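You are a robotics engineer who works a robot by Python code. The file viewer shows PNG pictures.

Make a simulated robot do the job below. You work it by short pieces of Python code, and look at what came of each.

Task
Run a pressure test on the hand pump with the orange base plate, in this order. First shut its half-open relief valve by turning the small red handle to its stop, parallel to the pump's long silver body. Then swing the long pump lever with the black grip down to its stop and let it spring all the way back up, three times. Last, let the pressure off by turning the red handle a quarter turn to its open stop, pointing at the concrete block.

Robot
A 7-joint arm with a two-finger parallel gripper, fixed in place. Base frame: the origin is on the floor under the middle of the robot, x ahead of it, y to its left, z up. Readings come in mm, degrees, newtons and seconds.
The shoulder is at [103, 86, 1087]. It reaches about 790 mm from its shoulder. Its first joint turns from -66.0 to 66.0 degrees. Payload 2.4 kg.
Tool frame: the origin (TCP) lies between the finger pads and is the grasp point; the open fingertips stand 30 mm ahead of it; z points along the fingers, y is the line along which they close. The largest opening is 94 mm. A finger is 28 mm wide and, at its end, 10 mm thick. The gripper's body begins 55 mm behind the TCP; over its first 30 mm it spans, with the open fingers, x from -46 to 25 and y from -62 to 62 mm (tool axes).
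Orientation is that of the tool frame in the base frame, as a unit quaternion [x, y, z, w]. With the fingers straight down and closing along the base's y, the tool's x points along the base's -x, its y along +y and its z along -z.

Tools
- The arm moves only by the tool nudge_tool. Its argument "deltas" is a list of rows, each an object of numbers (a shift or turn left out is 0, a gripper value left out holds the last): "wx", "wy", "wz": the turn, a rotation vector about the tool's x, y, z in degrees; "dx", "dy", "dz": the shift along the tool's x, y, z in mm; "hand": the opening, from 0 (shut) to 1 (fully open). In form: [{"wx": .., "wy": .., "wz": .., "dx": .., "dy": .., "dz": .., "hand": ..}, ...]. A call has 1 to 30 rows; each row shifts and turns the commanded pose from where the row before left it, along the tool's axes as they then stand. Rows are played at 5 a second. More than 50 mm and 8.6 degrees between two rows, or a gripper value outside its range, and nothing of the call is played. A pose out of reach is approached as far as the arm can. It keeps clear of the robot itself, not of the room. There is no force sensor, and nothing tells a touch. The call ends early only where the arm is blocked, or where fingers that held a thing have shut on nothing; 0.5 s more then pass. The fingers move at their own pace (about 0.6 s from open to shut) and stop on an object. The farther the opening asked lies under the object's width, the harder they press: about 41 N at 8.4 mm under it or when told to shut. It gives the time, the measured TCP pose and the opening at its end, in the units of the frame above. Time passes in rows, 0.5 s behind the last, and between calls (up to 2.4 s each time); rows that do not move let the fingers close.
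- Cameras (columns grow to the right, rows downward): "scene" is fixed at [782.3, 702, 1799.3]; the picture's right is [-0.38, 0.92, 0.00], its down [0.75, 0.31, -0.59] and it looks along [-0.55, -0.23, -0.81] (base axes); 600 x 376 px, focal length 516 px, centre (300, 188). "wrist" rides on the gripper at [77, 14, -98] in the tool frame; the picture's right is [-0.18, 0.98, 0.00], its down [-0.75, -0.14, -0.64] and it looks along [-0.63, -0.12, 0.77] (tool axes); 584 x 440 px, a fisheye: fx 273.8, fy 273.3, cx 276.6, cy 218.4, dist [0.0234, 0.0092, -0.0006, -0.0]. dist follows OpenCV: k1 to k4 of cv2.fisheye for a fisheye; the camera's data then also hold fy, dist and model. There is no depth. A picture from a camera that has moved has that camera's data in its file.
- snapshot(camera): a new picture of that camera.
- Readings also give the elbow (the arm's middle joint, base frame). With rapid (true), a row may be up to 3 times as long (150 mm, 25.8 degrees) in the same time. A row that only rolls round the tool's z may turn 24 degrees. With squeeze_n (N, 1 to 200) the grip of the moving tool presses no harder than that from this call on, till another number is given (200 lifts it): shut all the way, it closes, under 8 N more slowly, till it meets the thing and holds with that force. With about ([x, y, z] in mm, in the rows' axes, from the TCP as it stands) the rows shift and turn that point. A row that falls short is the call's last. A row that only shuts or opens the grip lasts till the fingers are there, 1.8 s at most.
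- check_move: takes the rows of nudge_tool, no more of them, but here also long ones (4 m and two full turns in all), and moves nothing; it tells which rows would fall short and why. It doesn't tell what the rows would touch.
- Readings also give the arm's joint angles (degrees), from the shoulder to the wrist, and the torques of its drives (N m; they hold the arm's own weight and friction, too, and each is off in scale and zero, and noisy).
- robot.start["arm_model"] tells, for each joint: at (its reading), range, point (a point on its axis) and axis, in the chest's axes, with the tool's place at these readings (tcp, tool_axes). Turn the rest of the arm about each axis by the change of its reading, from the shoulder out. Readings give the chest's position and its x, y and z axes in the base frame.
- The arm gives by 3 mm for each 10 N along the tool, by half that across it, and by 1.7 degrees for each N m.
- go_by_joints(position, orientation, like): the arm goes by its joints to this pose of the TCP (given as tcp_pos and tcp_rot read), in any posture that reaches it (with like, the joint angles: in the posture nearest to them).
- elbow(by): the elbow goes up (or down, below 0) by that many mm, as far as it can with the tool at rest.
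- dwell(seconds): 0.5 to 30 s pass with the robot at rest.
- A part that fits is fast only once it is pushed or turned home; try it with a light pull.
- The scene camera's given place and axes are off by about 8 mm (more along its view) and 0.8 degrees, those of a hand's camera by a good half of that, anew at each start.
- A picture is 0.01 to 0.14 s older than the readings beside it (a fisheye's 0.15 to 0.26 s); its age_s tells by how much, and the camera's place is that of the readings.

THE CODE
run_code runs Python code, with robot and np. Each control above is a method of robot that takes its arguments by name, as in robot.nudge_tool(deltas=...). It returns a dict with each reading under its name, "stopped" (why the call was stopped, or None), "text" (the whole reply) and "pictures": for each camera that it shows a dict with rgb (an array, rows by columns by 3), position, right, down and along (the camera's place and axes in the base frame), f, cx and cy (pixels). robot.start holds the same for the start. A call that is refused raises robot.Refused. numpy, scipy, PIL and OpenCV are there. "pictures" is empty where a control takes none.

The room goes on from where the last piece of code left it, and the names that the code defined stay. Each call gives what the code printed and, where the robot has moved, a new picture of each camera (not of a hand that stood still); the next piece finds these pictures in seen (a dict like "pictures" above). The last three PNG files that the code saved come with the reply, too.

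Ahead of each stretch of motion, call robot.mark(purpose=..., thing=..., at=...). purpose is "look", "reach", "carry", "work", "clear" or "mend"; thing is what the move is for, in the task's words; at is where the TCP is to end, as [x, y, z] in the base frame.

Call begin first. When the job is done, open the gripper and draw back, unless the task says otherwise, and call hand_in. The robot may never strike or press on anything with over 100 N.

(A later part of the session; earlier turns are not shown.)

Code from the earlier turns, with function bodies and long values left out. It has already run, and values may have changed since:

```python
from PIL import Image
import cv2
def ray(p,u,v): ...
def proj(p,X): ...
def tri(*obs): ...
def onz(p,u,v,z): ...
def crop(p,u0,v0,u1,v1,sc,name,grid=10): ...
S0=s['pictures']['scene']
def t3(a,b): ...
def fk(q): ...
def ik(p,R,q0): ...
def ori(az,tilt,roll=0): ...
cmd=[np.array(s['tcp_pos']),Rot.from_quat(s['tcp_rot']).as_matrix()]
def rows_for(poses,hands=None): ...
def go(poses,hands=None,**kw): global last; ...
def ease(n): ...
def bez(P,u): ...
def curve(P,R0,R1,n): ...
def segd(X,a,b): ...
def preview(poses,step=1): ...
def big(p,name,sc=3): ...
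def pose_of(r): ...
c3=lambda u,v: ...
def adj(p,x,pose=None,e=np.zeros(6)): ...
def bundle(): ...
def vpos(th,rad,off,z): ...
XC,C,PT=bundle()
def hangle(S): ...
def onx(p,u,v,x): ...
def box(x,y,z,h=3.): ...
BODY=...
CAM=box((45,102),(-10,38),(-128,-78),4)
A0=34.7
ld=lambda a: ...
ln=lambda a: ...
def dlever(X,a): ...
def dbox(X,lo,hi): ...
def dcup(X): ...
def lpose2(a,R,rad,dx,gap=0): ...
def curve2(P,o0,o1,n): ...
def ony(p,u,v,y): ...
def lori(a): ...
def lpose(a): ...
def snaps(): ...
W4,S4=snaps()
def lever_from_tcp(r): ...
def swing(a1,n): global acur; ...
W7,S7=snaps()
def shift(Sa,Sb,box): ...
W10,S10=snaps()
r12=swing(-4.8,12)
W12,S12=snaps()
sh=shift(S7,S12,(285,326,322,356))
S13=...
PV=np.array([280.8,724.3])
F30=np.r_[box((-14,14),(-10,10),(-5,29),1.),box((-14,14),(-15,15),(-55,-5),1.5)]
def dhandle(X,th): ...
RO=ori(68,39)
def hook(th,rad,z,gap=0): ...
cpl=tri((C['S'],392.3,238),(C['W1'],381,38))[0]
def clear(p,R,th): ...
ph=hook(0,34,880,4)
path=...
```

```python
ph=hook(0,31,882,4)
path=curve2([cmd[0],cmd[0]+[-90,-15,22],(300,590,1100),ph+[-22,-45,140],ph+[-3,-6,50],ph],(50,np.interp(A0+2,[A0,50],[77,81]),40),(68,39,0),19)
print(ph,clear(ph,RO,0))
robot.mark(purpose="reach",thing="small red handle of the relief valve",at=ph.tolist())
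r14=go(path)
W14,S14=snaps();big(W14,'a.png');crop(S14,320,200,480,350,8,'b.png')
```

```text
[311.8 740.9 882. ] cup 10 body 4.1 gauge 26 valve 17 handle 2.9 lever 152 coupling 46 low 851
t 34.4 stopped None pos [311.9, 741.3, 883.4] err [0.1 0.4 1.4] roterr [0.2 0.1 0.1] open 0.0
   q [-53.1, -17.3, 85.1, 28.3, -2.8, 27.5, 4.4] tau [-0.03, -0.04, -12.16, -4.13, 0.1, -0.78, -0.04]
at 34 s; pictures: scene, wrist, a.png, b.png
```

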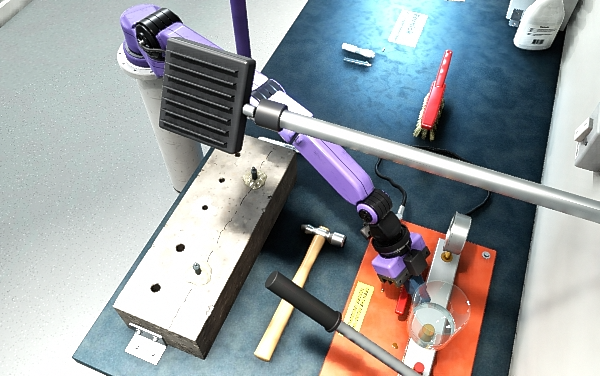

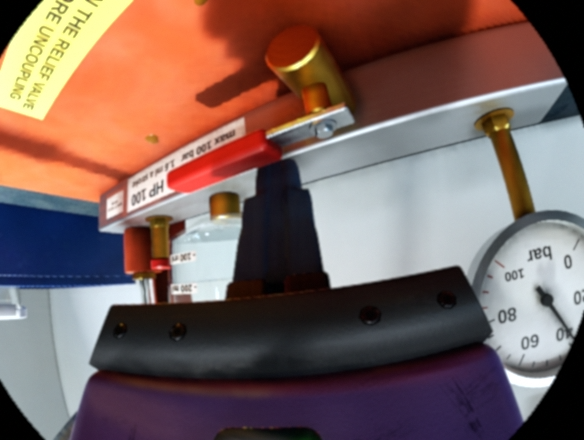

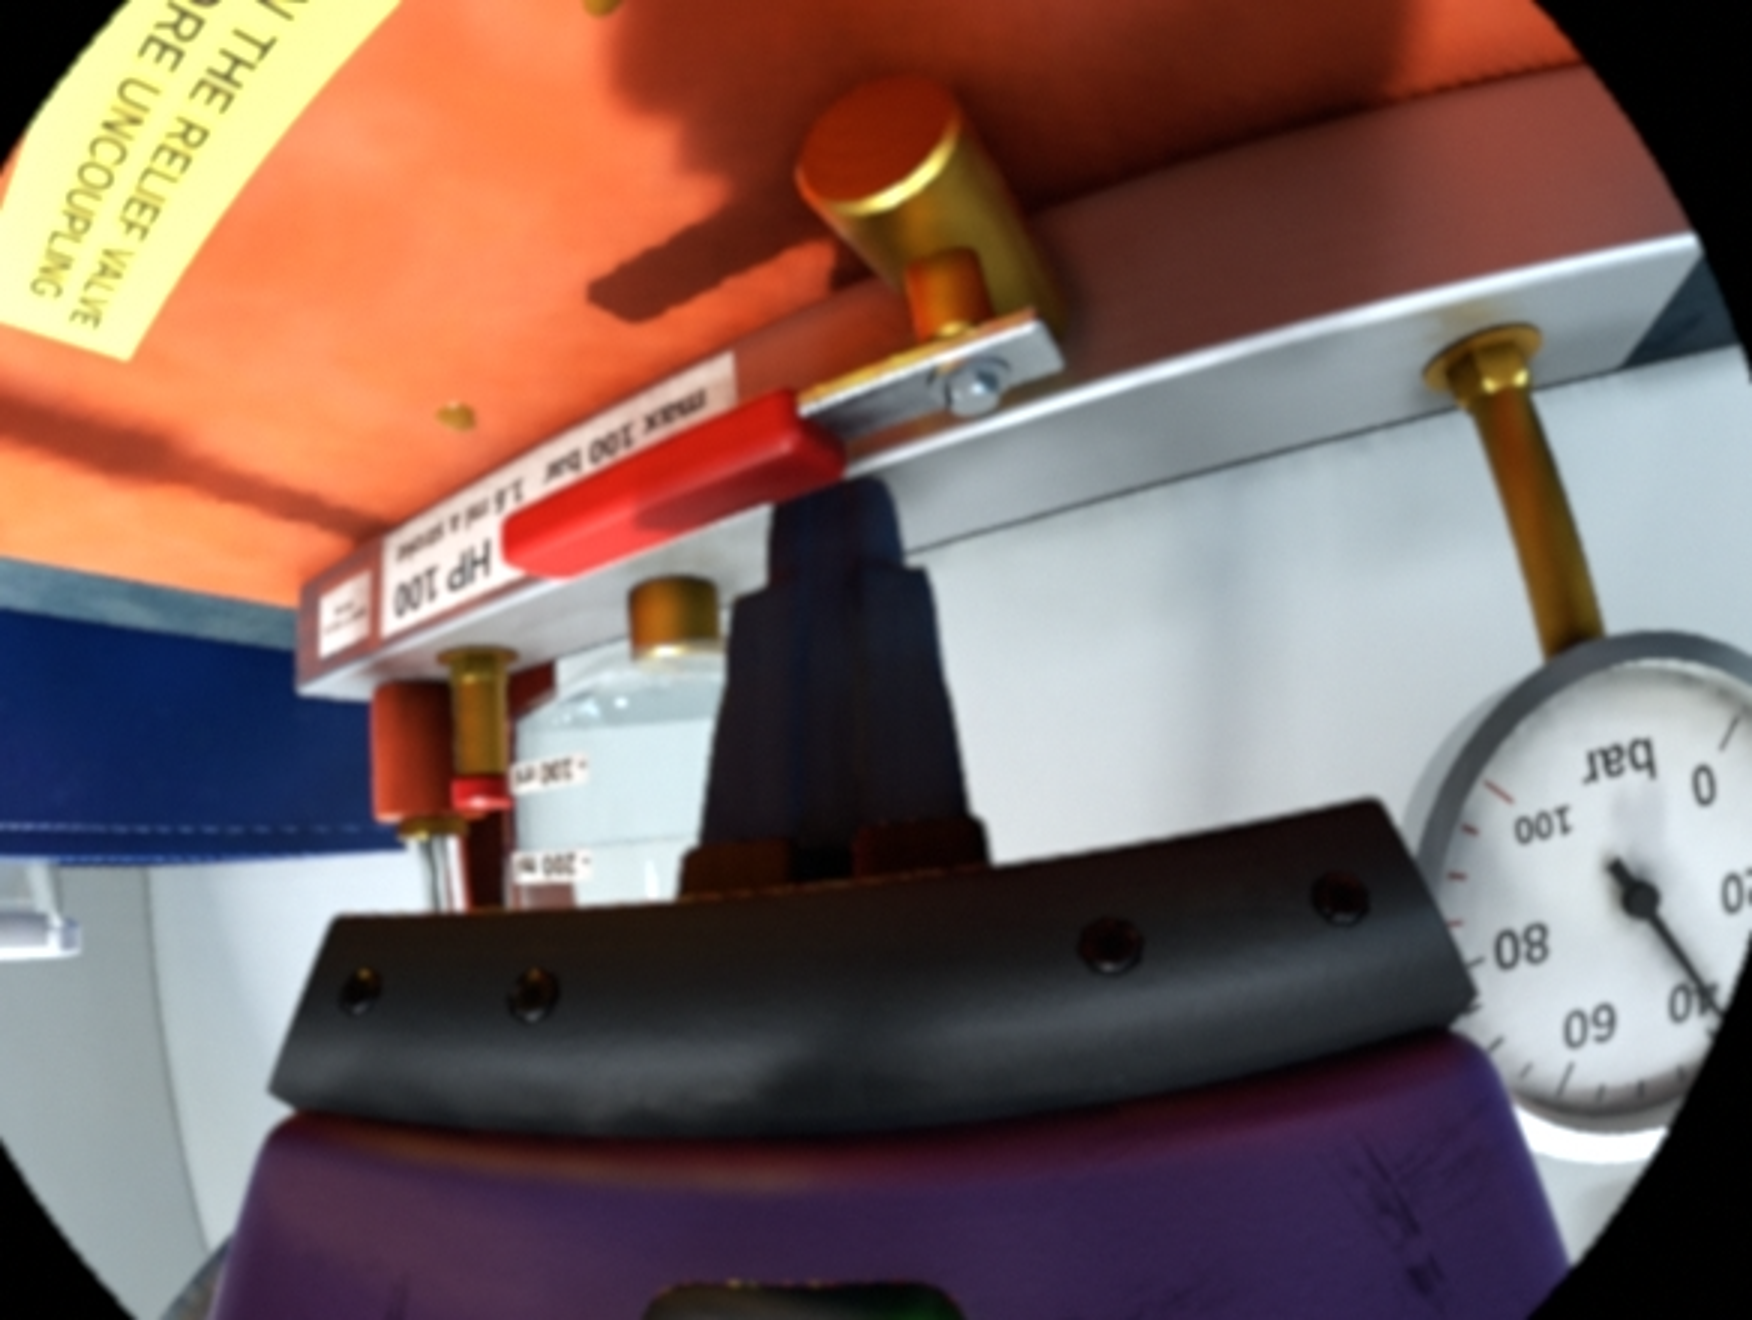

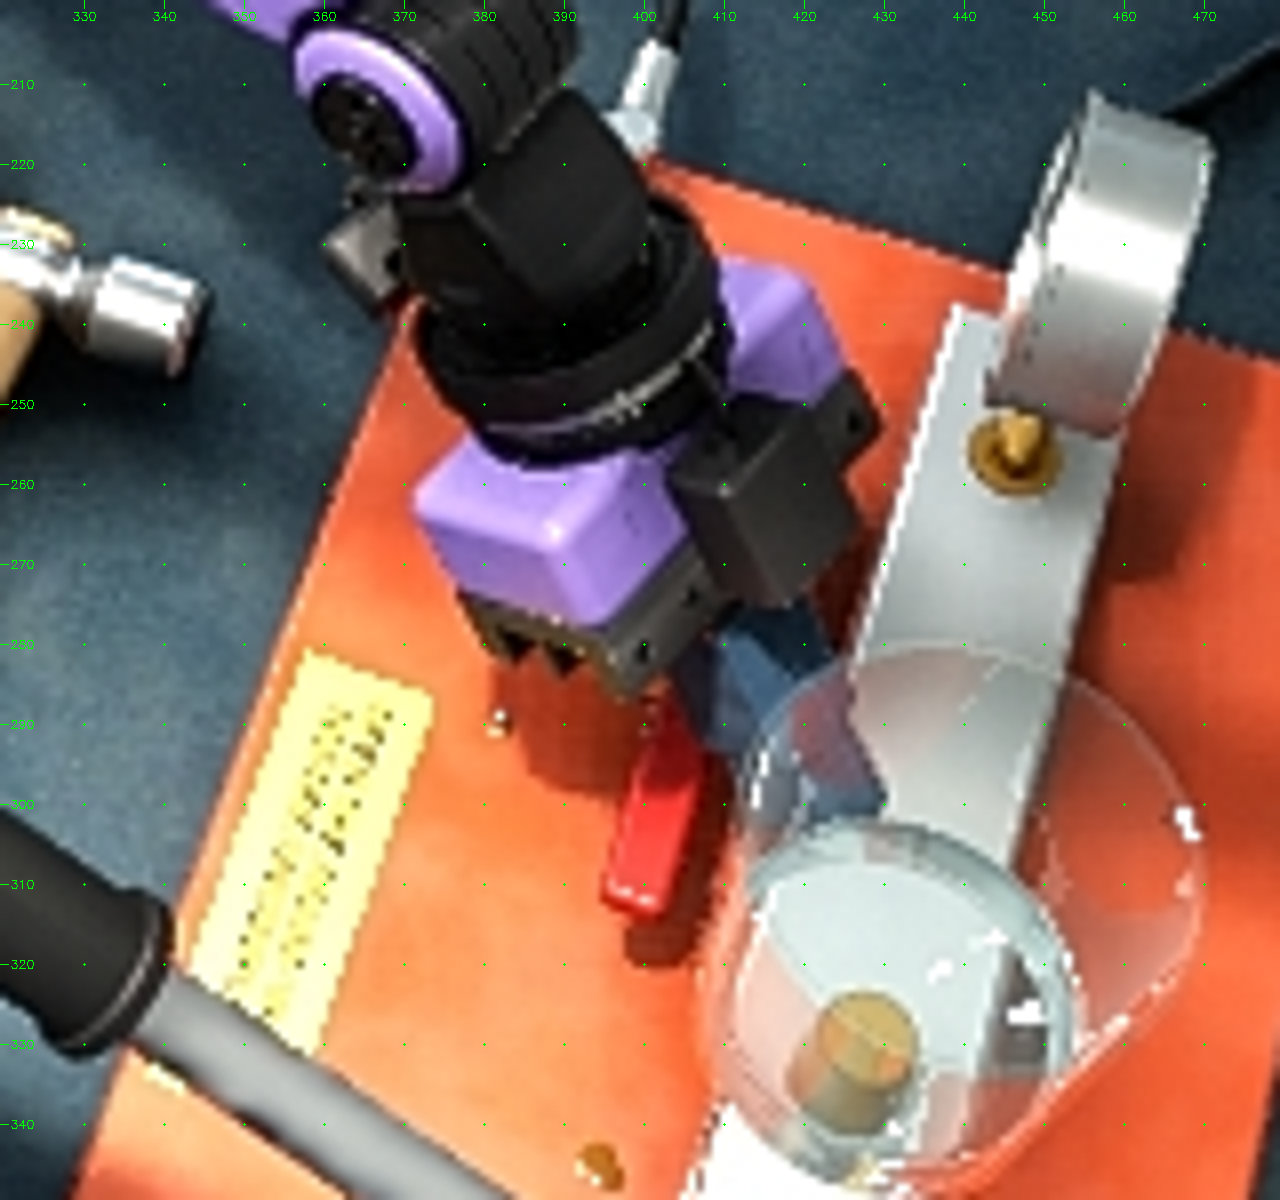

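```python
poses=[(hook(0,31.5,879,1.5),RO)]
for u in ease(16)[1:]:
    th=-94*u
    p=hook(th,np.interp(-th,[0,45,94],[32,50,55]),np.interp(-th,[0,8,20,94],[878,875,872,872]))
    poses.append((p,RO));print(round(th),p,clear(p,RO,th))
robot.mark(purpose="work",thing="small red handle of the relief valve",at=poses[-1][0].tolist())
r15=go(poses)
W15,S15=snaps();big(W15,'a.png');crop(S15,320,200,480,350,8,'b.png')
```

```text
-4 [315.2 738.4 876.7] cup 9 body 1.8 gauge 30 valve 18 handle 0.0 lever 152 coupling 48 low 845
-8 [318.  736.1 875. ] cup 8 body 2.1 gauge 34 valve 20 handle 0.0 lever 151 coupling 51 low 844
-14 [321.3 732.1 873.6] cup 9 body 3.6 gauge 39 valve 23 handle 0.0 lever 149 coupling 54 low 842
-21 [324.7 726.1 872. ] cup 11 body 6.3 gauge 46 valve 26 handle 0.0 lever 149 coupling 57 low 841
-29 [327.8 719.1 872. ] cup 14 body 10.9 gauge 53 valve 29 handle 0.0 lever 149 coupling 60 low 841
-38 [330.  710.8 872. ] cup 19 body 17.5 gauge 61 valve 31 handle 0.0 lever 150 coupling 63 low 841
-47 [330.  701.5 872. ] cup 27 body 26.1 gauge 68 valve 31 handle 0.0 lever 153 coupling 64 low 841
-56 [326.8 693.6 872. ] cup 36 body 33.7 gauge 74 valve 28 handle 0.0 lever 158 coupling 63 low 841
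-65 [322.2 686.2 872. ] cup 44 body 40.9 gauge 78 valve 25 handle 0.0 lever 164 coupling 62 low 841
-73 [316.6 679.9 872. ] cup 52 body 47.1 gauge 82 valve 22 handle 0.0 lever 171 coupling 59 low 841
-80 [310.7 675.1 872. ] cup 59 body 51.9 gauge 86 valve 19 handle 0.0 lever 177 coupling 55 low 841
-86 [305.2 671.7 872. ] cup 65 body 55.2 gauge 88 valve 17 handle 0.0 lever 183 coupling 52 low 841
-90 [300.7 669.5 872. ] cup 69 body 57.3 gauge 90 valve 16 handle 0.0 lever 187 coupling 48 low 841
-93 [297.9 668.4 872. ] cup 71 body 58.4 gauge 91 valve 15 handle 0.0 lever 190 coupling 46 low 841
-94 [296.9 668.  872. ] cup 72 body 58.8 gauge 91 valve 15 handle 0.0 lever 191 coupling 45 low 841
t 37.8 stopped None pos [300.1, 668.9, 872.2] err [3.2 0.9 0.2] roterr [ 0.1 -0.1  0. ] open 0.0
   q [-48.1, -22.2, 67.8, 69.5, -23.3, 3.9, 25.1] tau [-1.05, -0.77, -9.34, -1.44, 0.0, -0.09, 0.0]
at 38 s; pictures: scene, wrist, a.png, b.png
```

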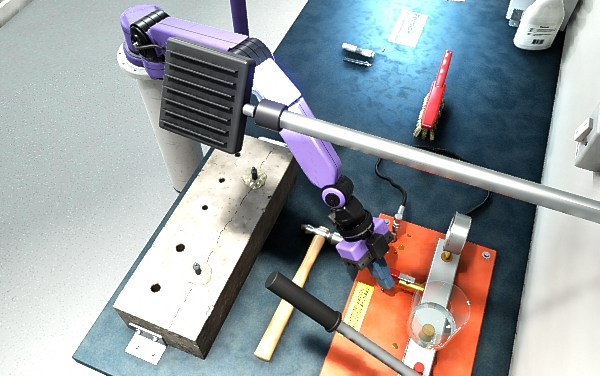

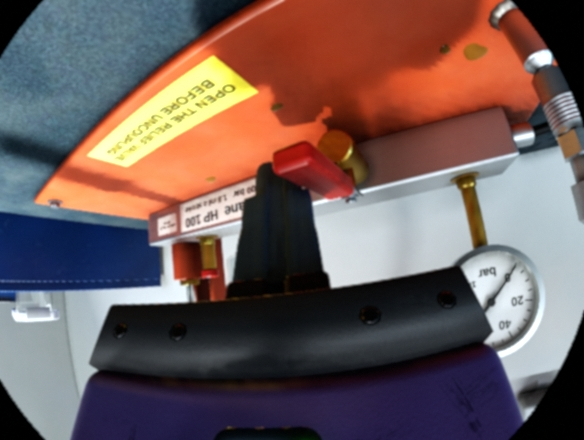

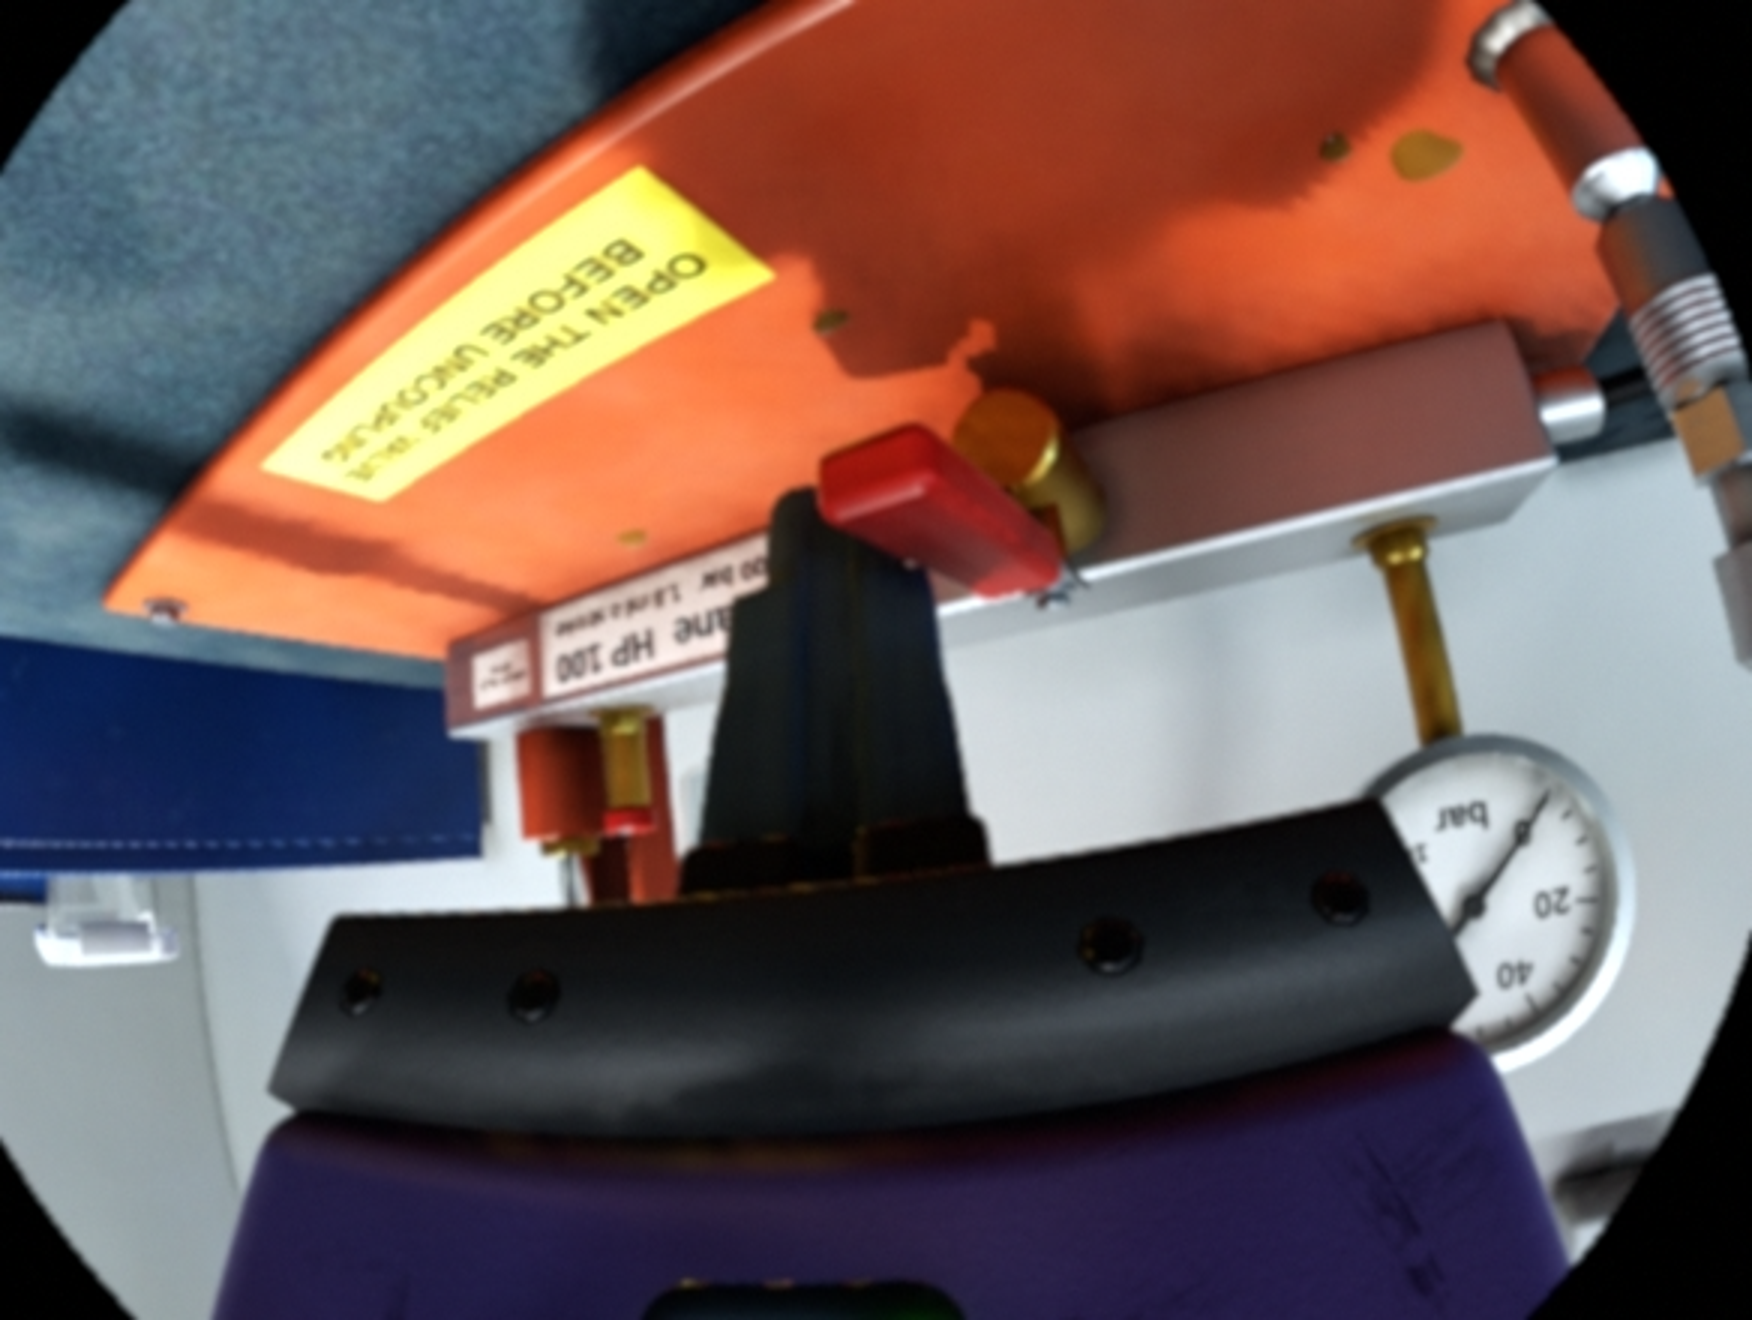

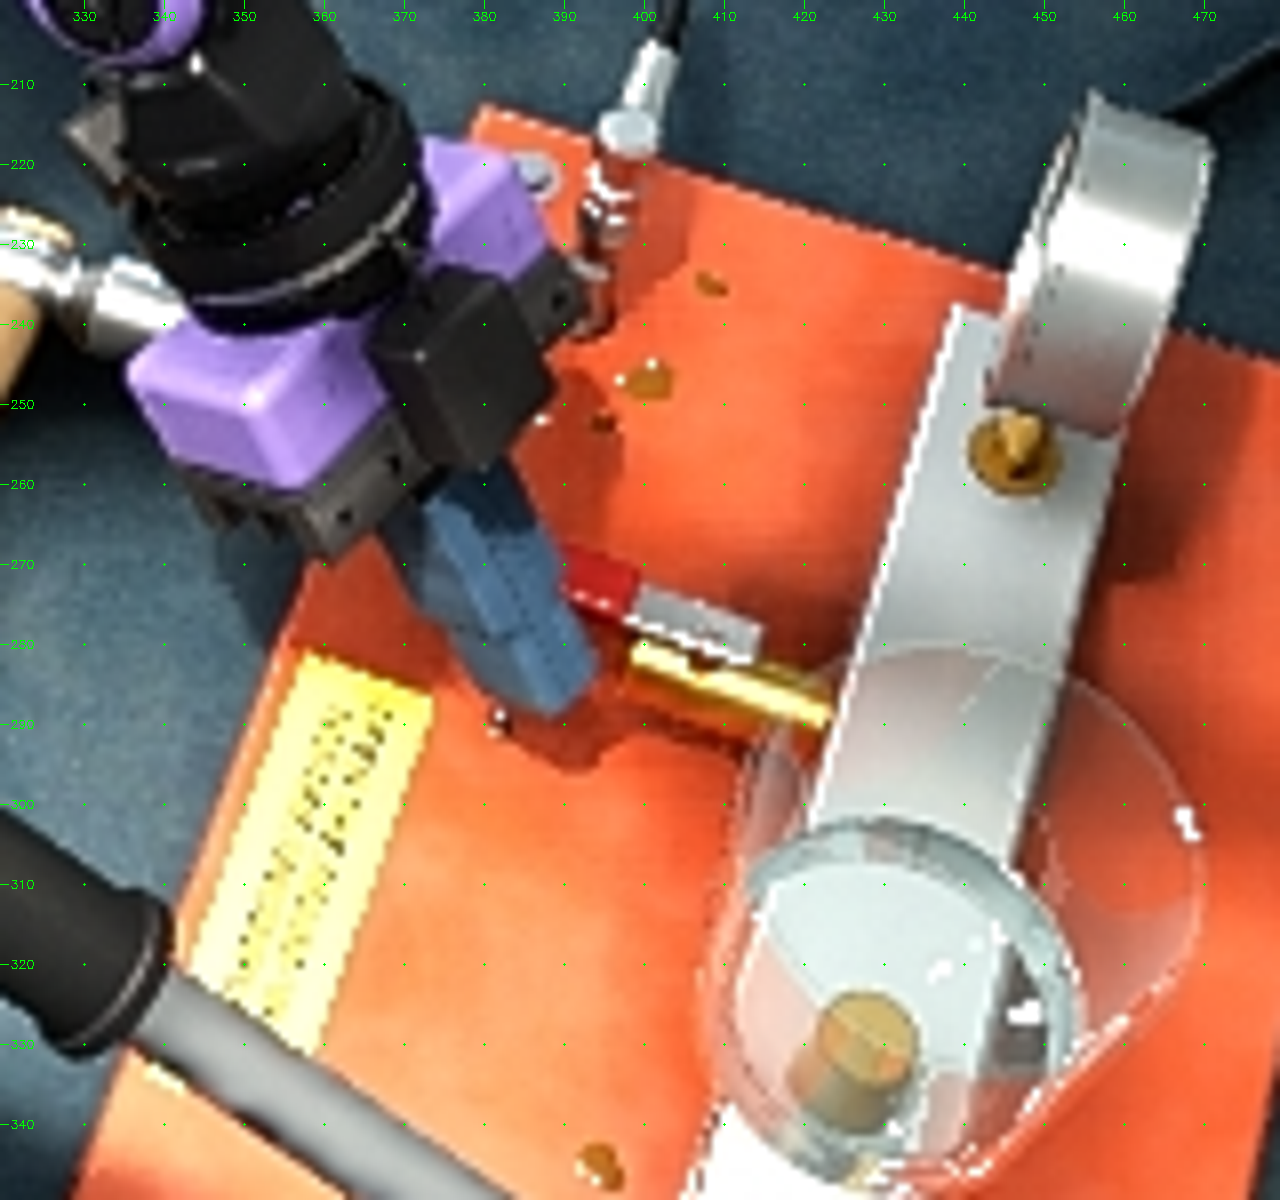

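```python
c15=adj(W15,XC,pose_of(r15));c14=adj(W14,XC,pose_of(r14))
print('pivot',tri((c15,*c3(1052,598)),(c14,*c3(974,388)),(C['W3'],*c3(1235,647)),(C['S'],409,278.5)))
pv=ony(c15,*c3(1052,598),724.3);e=ony(c15,*c3(873,478),724.3-77);print(pv,e,'open angle',np.degrees(np.arctan2(e[1]-pv[1],e[0]-pv[0])))
print('valve body end',ony(c15,*c3(1007,438),703))
for n,uv in dict(A=(641,165),B=(776,275),C=(382,502),D=(260,467)).items():print(n,proj(c15,PT[n])-c3(*uv))
a=np.array(Image.fromarray(W15['rgb']).crop((255,115,385,225)).resize((1170,990),Image.BICUBIC)).copy()
for th,col in((-90,(0,255,0)),(-86,(0,200,255))):
    q=np.array([(proj(c15,vpos(th,77,o,z))-[255,115]+.5)*9 for o,z in((-7.5,854.5),(7.5,854.5),(7.5,862),(-7.5,862))]).astype(np.int32);cv2.polylines(a,[q],True,col,1)
cv2.circle(a,tuple(((proj(c15,np.r_[PV,861])-[255,115]+.5)*9).astype(int).tolist()),4,(0,255,0),-1)
Image.fromarray(a).save('a.png')
```

```text
pivot (array([280.2, 724.7, 859.9]), [1.4, 1.3, 1.2, 1.5])
[278.9 724.3 860.7] [280.  647.3 860.1] open angle -89.1436542347249
valve body end [276.6 703.  834.2]
A [-2.6  1.7]
B [-2.4  1.8]
C [-0.6  0.4]
D [-1.1  0.5]
at 38 s; pictures: a.png
```

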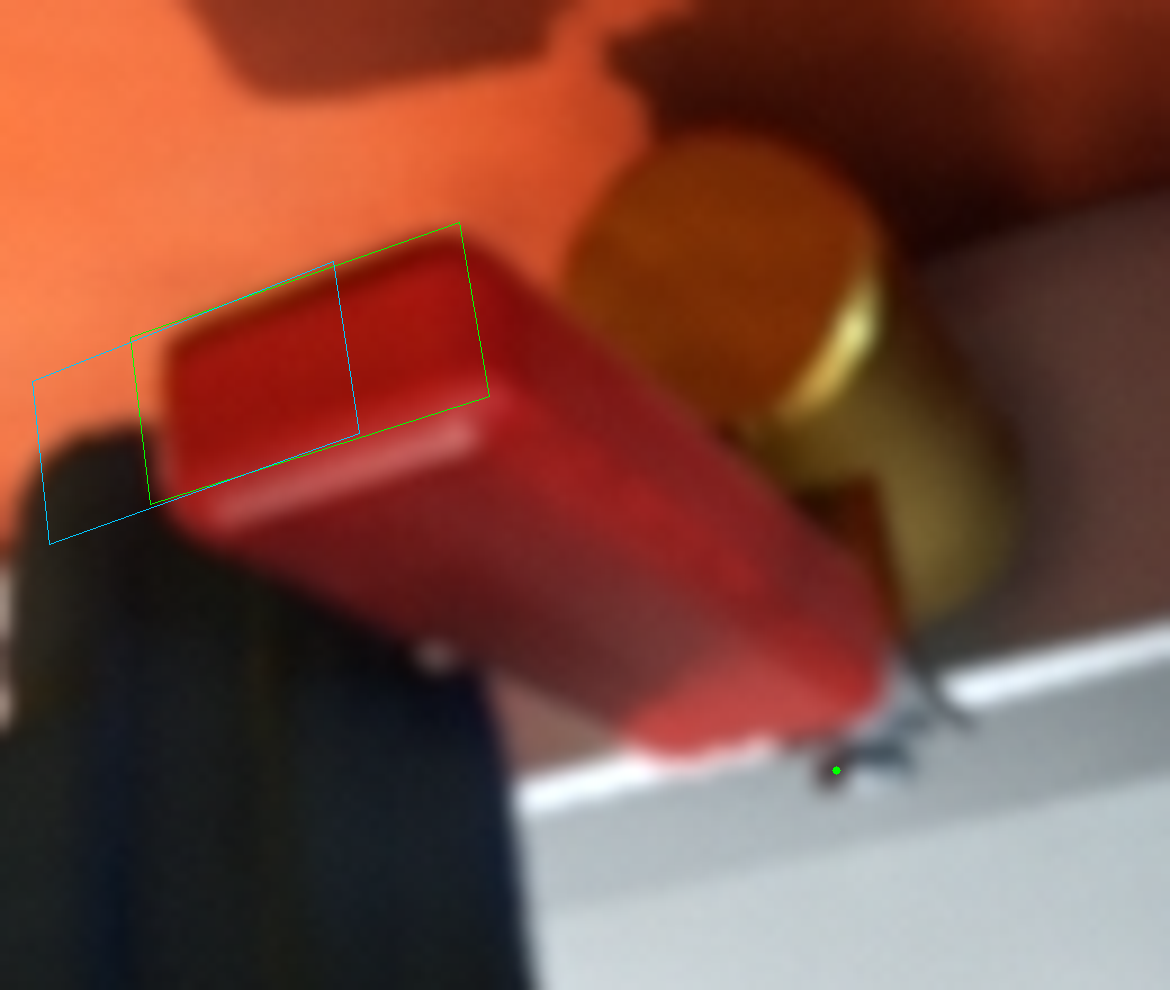

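```python
W15,S15=snaps()
pe=cmd[0]+[-3.5,0,0]
robot.mark(purpose="work",thing="small red handle of the relief valve",at=pe.tolist())
r16=go([(pe,RO)])
W16,S16=snaps()
print('handle shift in scene',shift(S15,S16,(393,264,418,284)))
print('wrist: handle',shift(W15,W16,(268,135,312,160)),'label',shift(W15,W16,(190,50,265,110)))
```

```text
t 38.3 stopped None pos [299.1, 667.9, 872.1] err [ 5.7 -0.1  0.1] roterr [ 0.1 -0.2 -0.3] open 0.0
   q [-50.0, -19.9, 67.4, 70.4, -25.7, 3.3, 27.3] tau [-2.72, -2.42, -10.42, -1.71, 0.05, -0.39, 0.03]
handle shift in scene (0.999, [-0.009999999776482582, 0.019999999552965164])
wrist: handle (0.999, [0.5, 0.6299999952316284]) label (0.992, [-0.6100000143051147, 1.25])
at 38 s; pictures: scene, wrist
```

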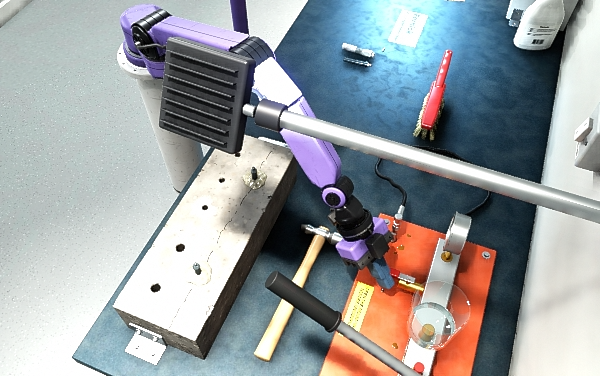

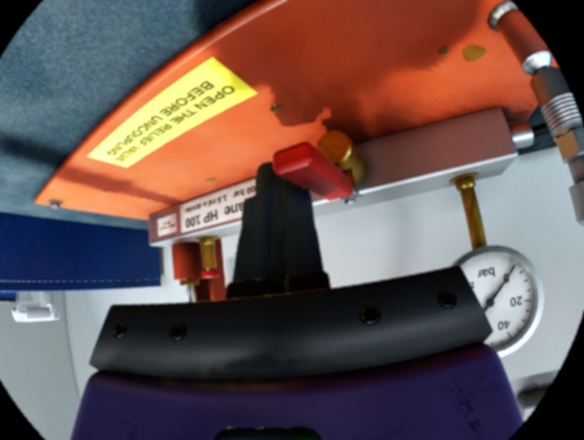

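```python
pend=np.array([280,560,1030.])
path=curve2([cmd[0],cmd[0]+[40,-3,18],(305,615,985),pend],(68,39,0),(68,39,0),10)
for p,R in path:print(p,clear(p,R,-90))
hands=[None]*4+[1]*6
robot.mark(purpose="clear",thing="small red handle of the relief valve",at=pend.tolist())
r17=go(path,hands)
W17,S17=snaps();big(W17,'a.png',2);big(S17,'b.png',3)
print('handle',hangle(S17),shift(S16,S17,(399,268,418,284)))
print('lever',shift(S0,S17,(322,305,350,338)),'hammer',shift(S0,S17,(248,330,285,365)),'lamp',shift(S0,S17,(170,60,235,130)),'pump',shift(S0,S17,(440,205,500,265)))
```

```text
[297.7 667.5 874.4] cup 72 body 59.7 gauge 91 valve 17 handle 0.0 lever 189 coupling 46 low 843
[307.  663.7 884.8] cup 70 body 66.0 gauge 95 valve 30 handle 9.2 lever 178 coupling 55 low 853
[312.7 654.4 904.4] cup 74 body 82.6 gauge 105 valve 51 handle 21.3 lever 166 coupling 64 low 873
[312.6 640.6 929.3] cup 85 body 108.0 gauge 122 valve 77 handle 40.3 lever 158 coupling 73 low 898
[308.1 623.9 955.8] cup 99 body 137.7 gauge 133 valve 107 handle 64.9 lever 155 coupling 90 low 924
[301.  606.  980.8] cup 116 body 167.9 gauge 145 valve 137 handle 92.6 lever 157 coupling 113 low 949
[ 293.2  588.6 1002. ] cup 134 body 195.2 gauge 159 valve 165 handle 118.4 lever 161 coupling 121 low 971
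[ 286.3  573.7 1017.7] cup 152 body 216.7 gauge 174 valve 186 handle 138.9 lever 166 coupling 128 low 986
[ 281.7  563.6 1027. ] cup 165 body 230.4 gauge 185 valve 200 handle 151.8 lever 170 coupling 134 low 996
[ 280.  560. 1030.] cup 169 body 235.1 gauge 188 valve 204 handle 156.2 lever 171 coupling 136 low 999
t 40.5 stopped None pos [278.8, 561.1, 1031.3] err [-1.2  1.1  1.3] roterr [-0.  -0.2 -0.3] open 93.9
   q [-37.3, -33.7, 31.6, 102.9, -18.2, 6.9, 20.5] tau [-0.07, -0.02, -8.11, -3.78, 0.07, -0.58, -0.02]
handle (136, array([281.4, 676.3]), np.float64(-92.94230579516912), np.float64(-89.37672404943669), np.float64(12.918862180664938)) (0.996, [-0.07000000029802322, -0.019999999552965164])
lever (1.0, [0.009999999776482582, 0.019999999552965164]) hammer (1.0, [-0.009999999776482582, 0.019999999552965164]) lamp (0.999, [-0.009999999776482582, -0.009999999776482582]) pump (0.999, [0.05000000074505806, 0.05000000074505806])
at 41 s; pictures: scene, wrist, a.png, b.png
```

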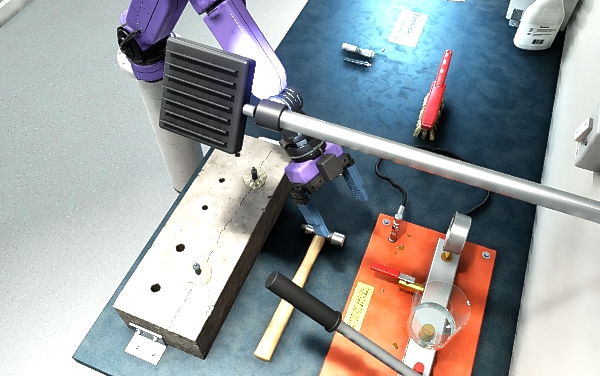

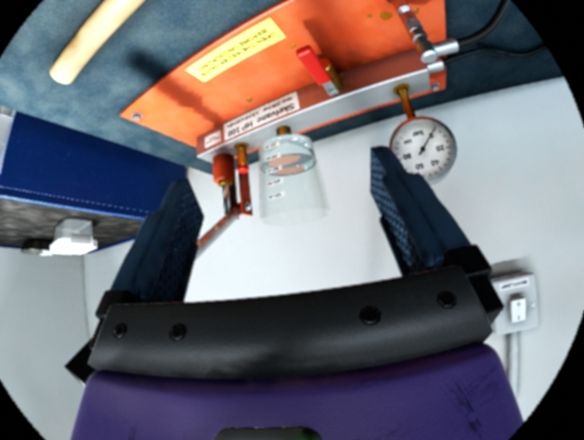

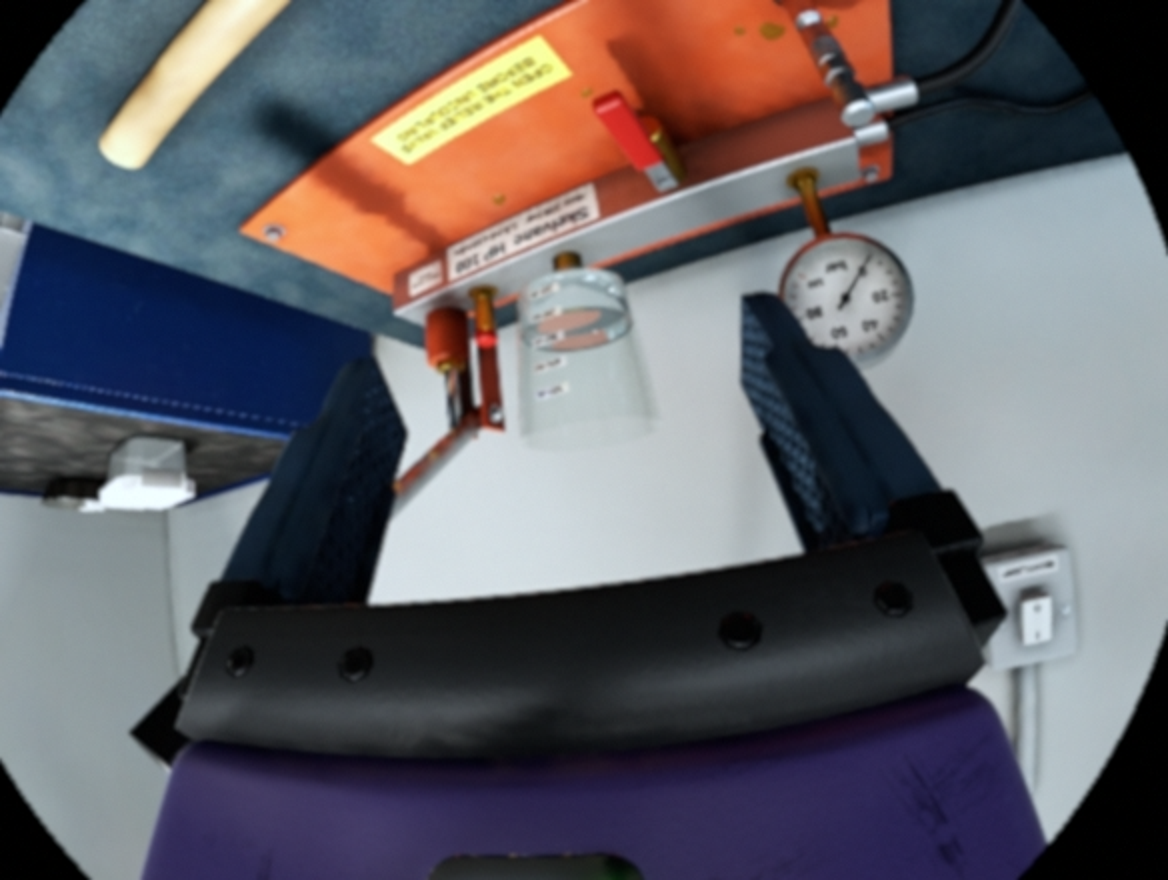

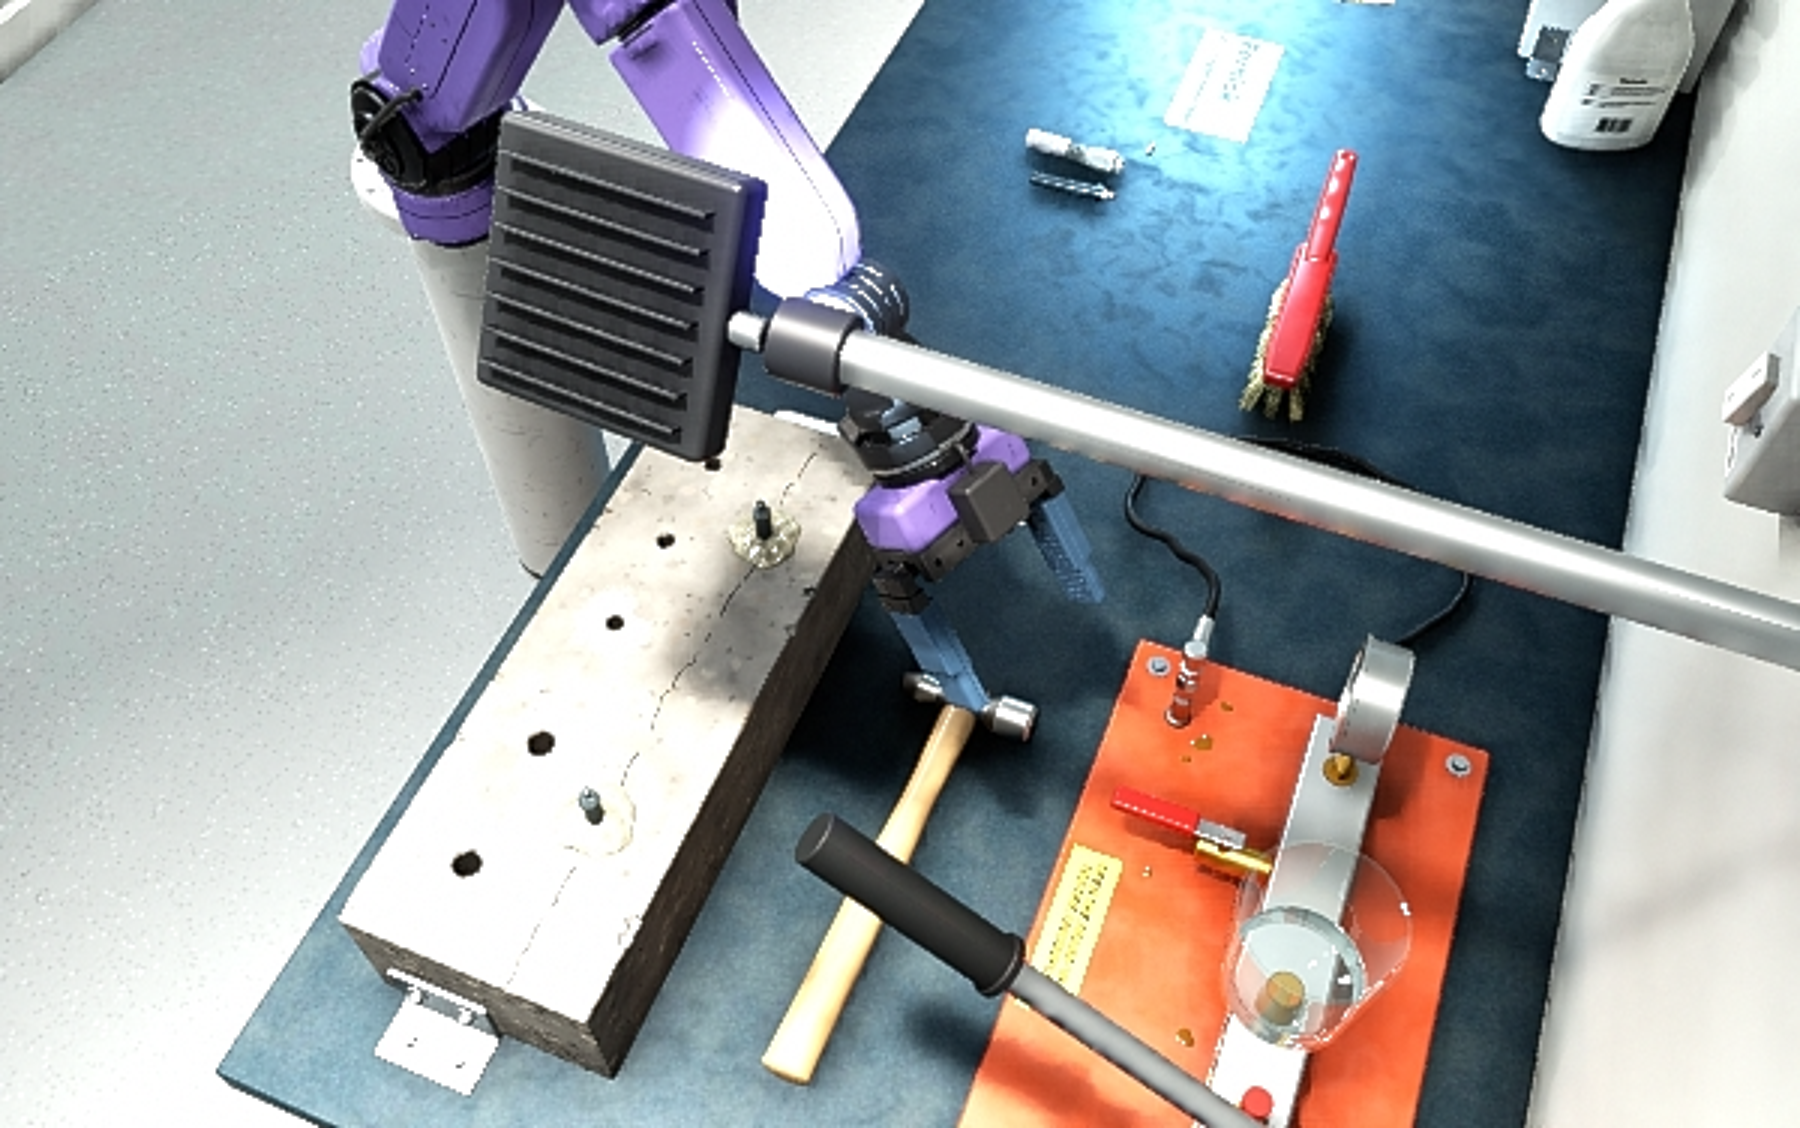

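Request:
hand_in()

```text
Handed in.
```

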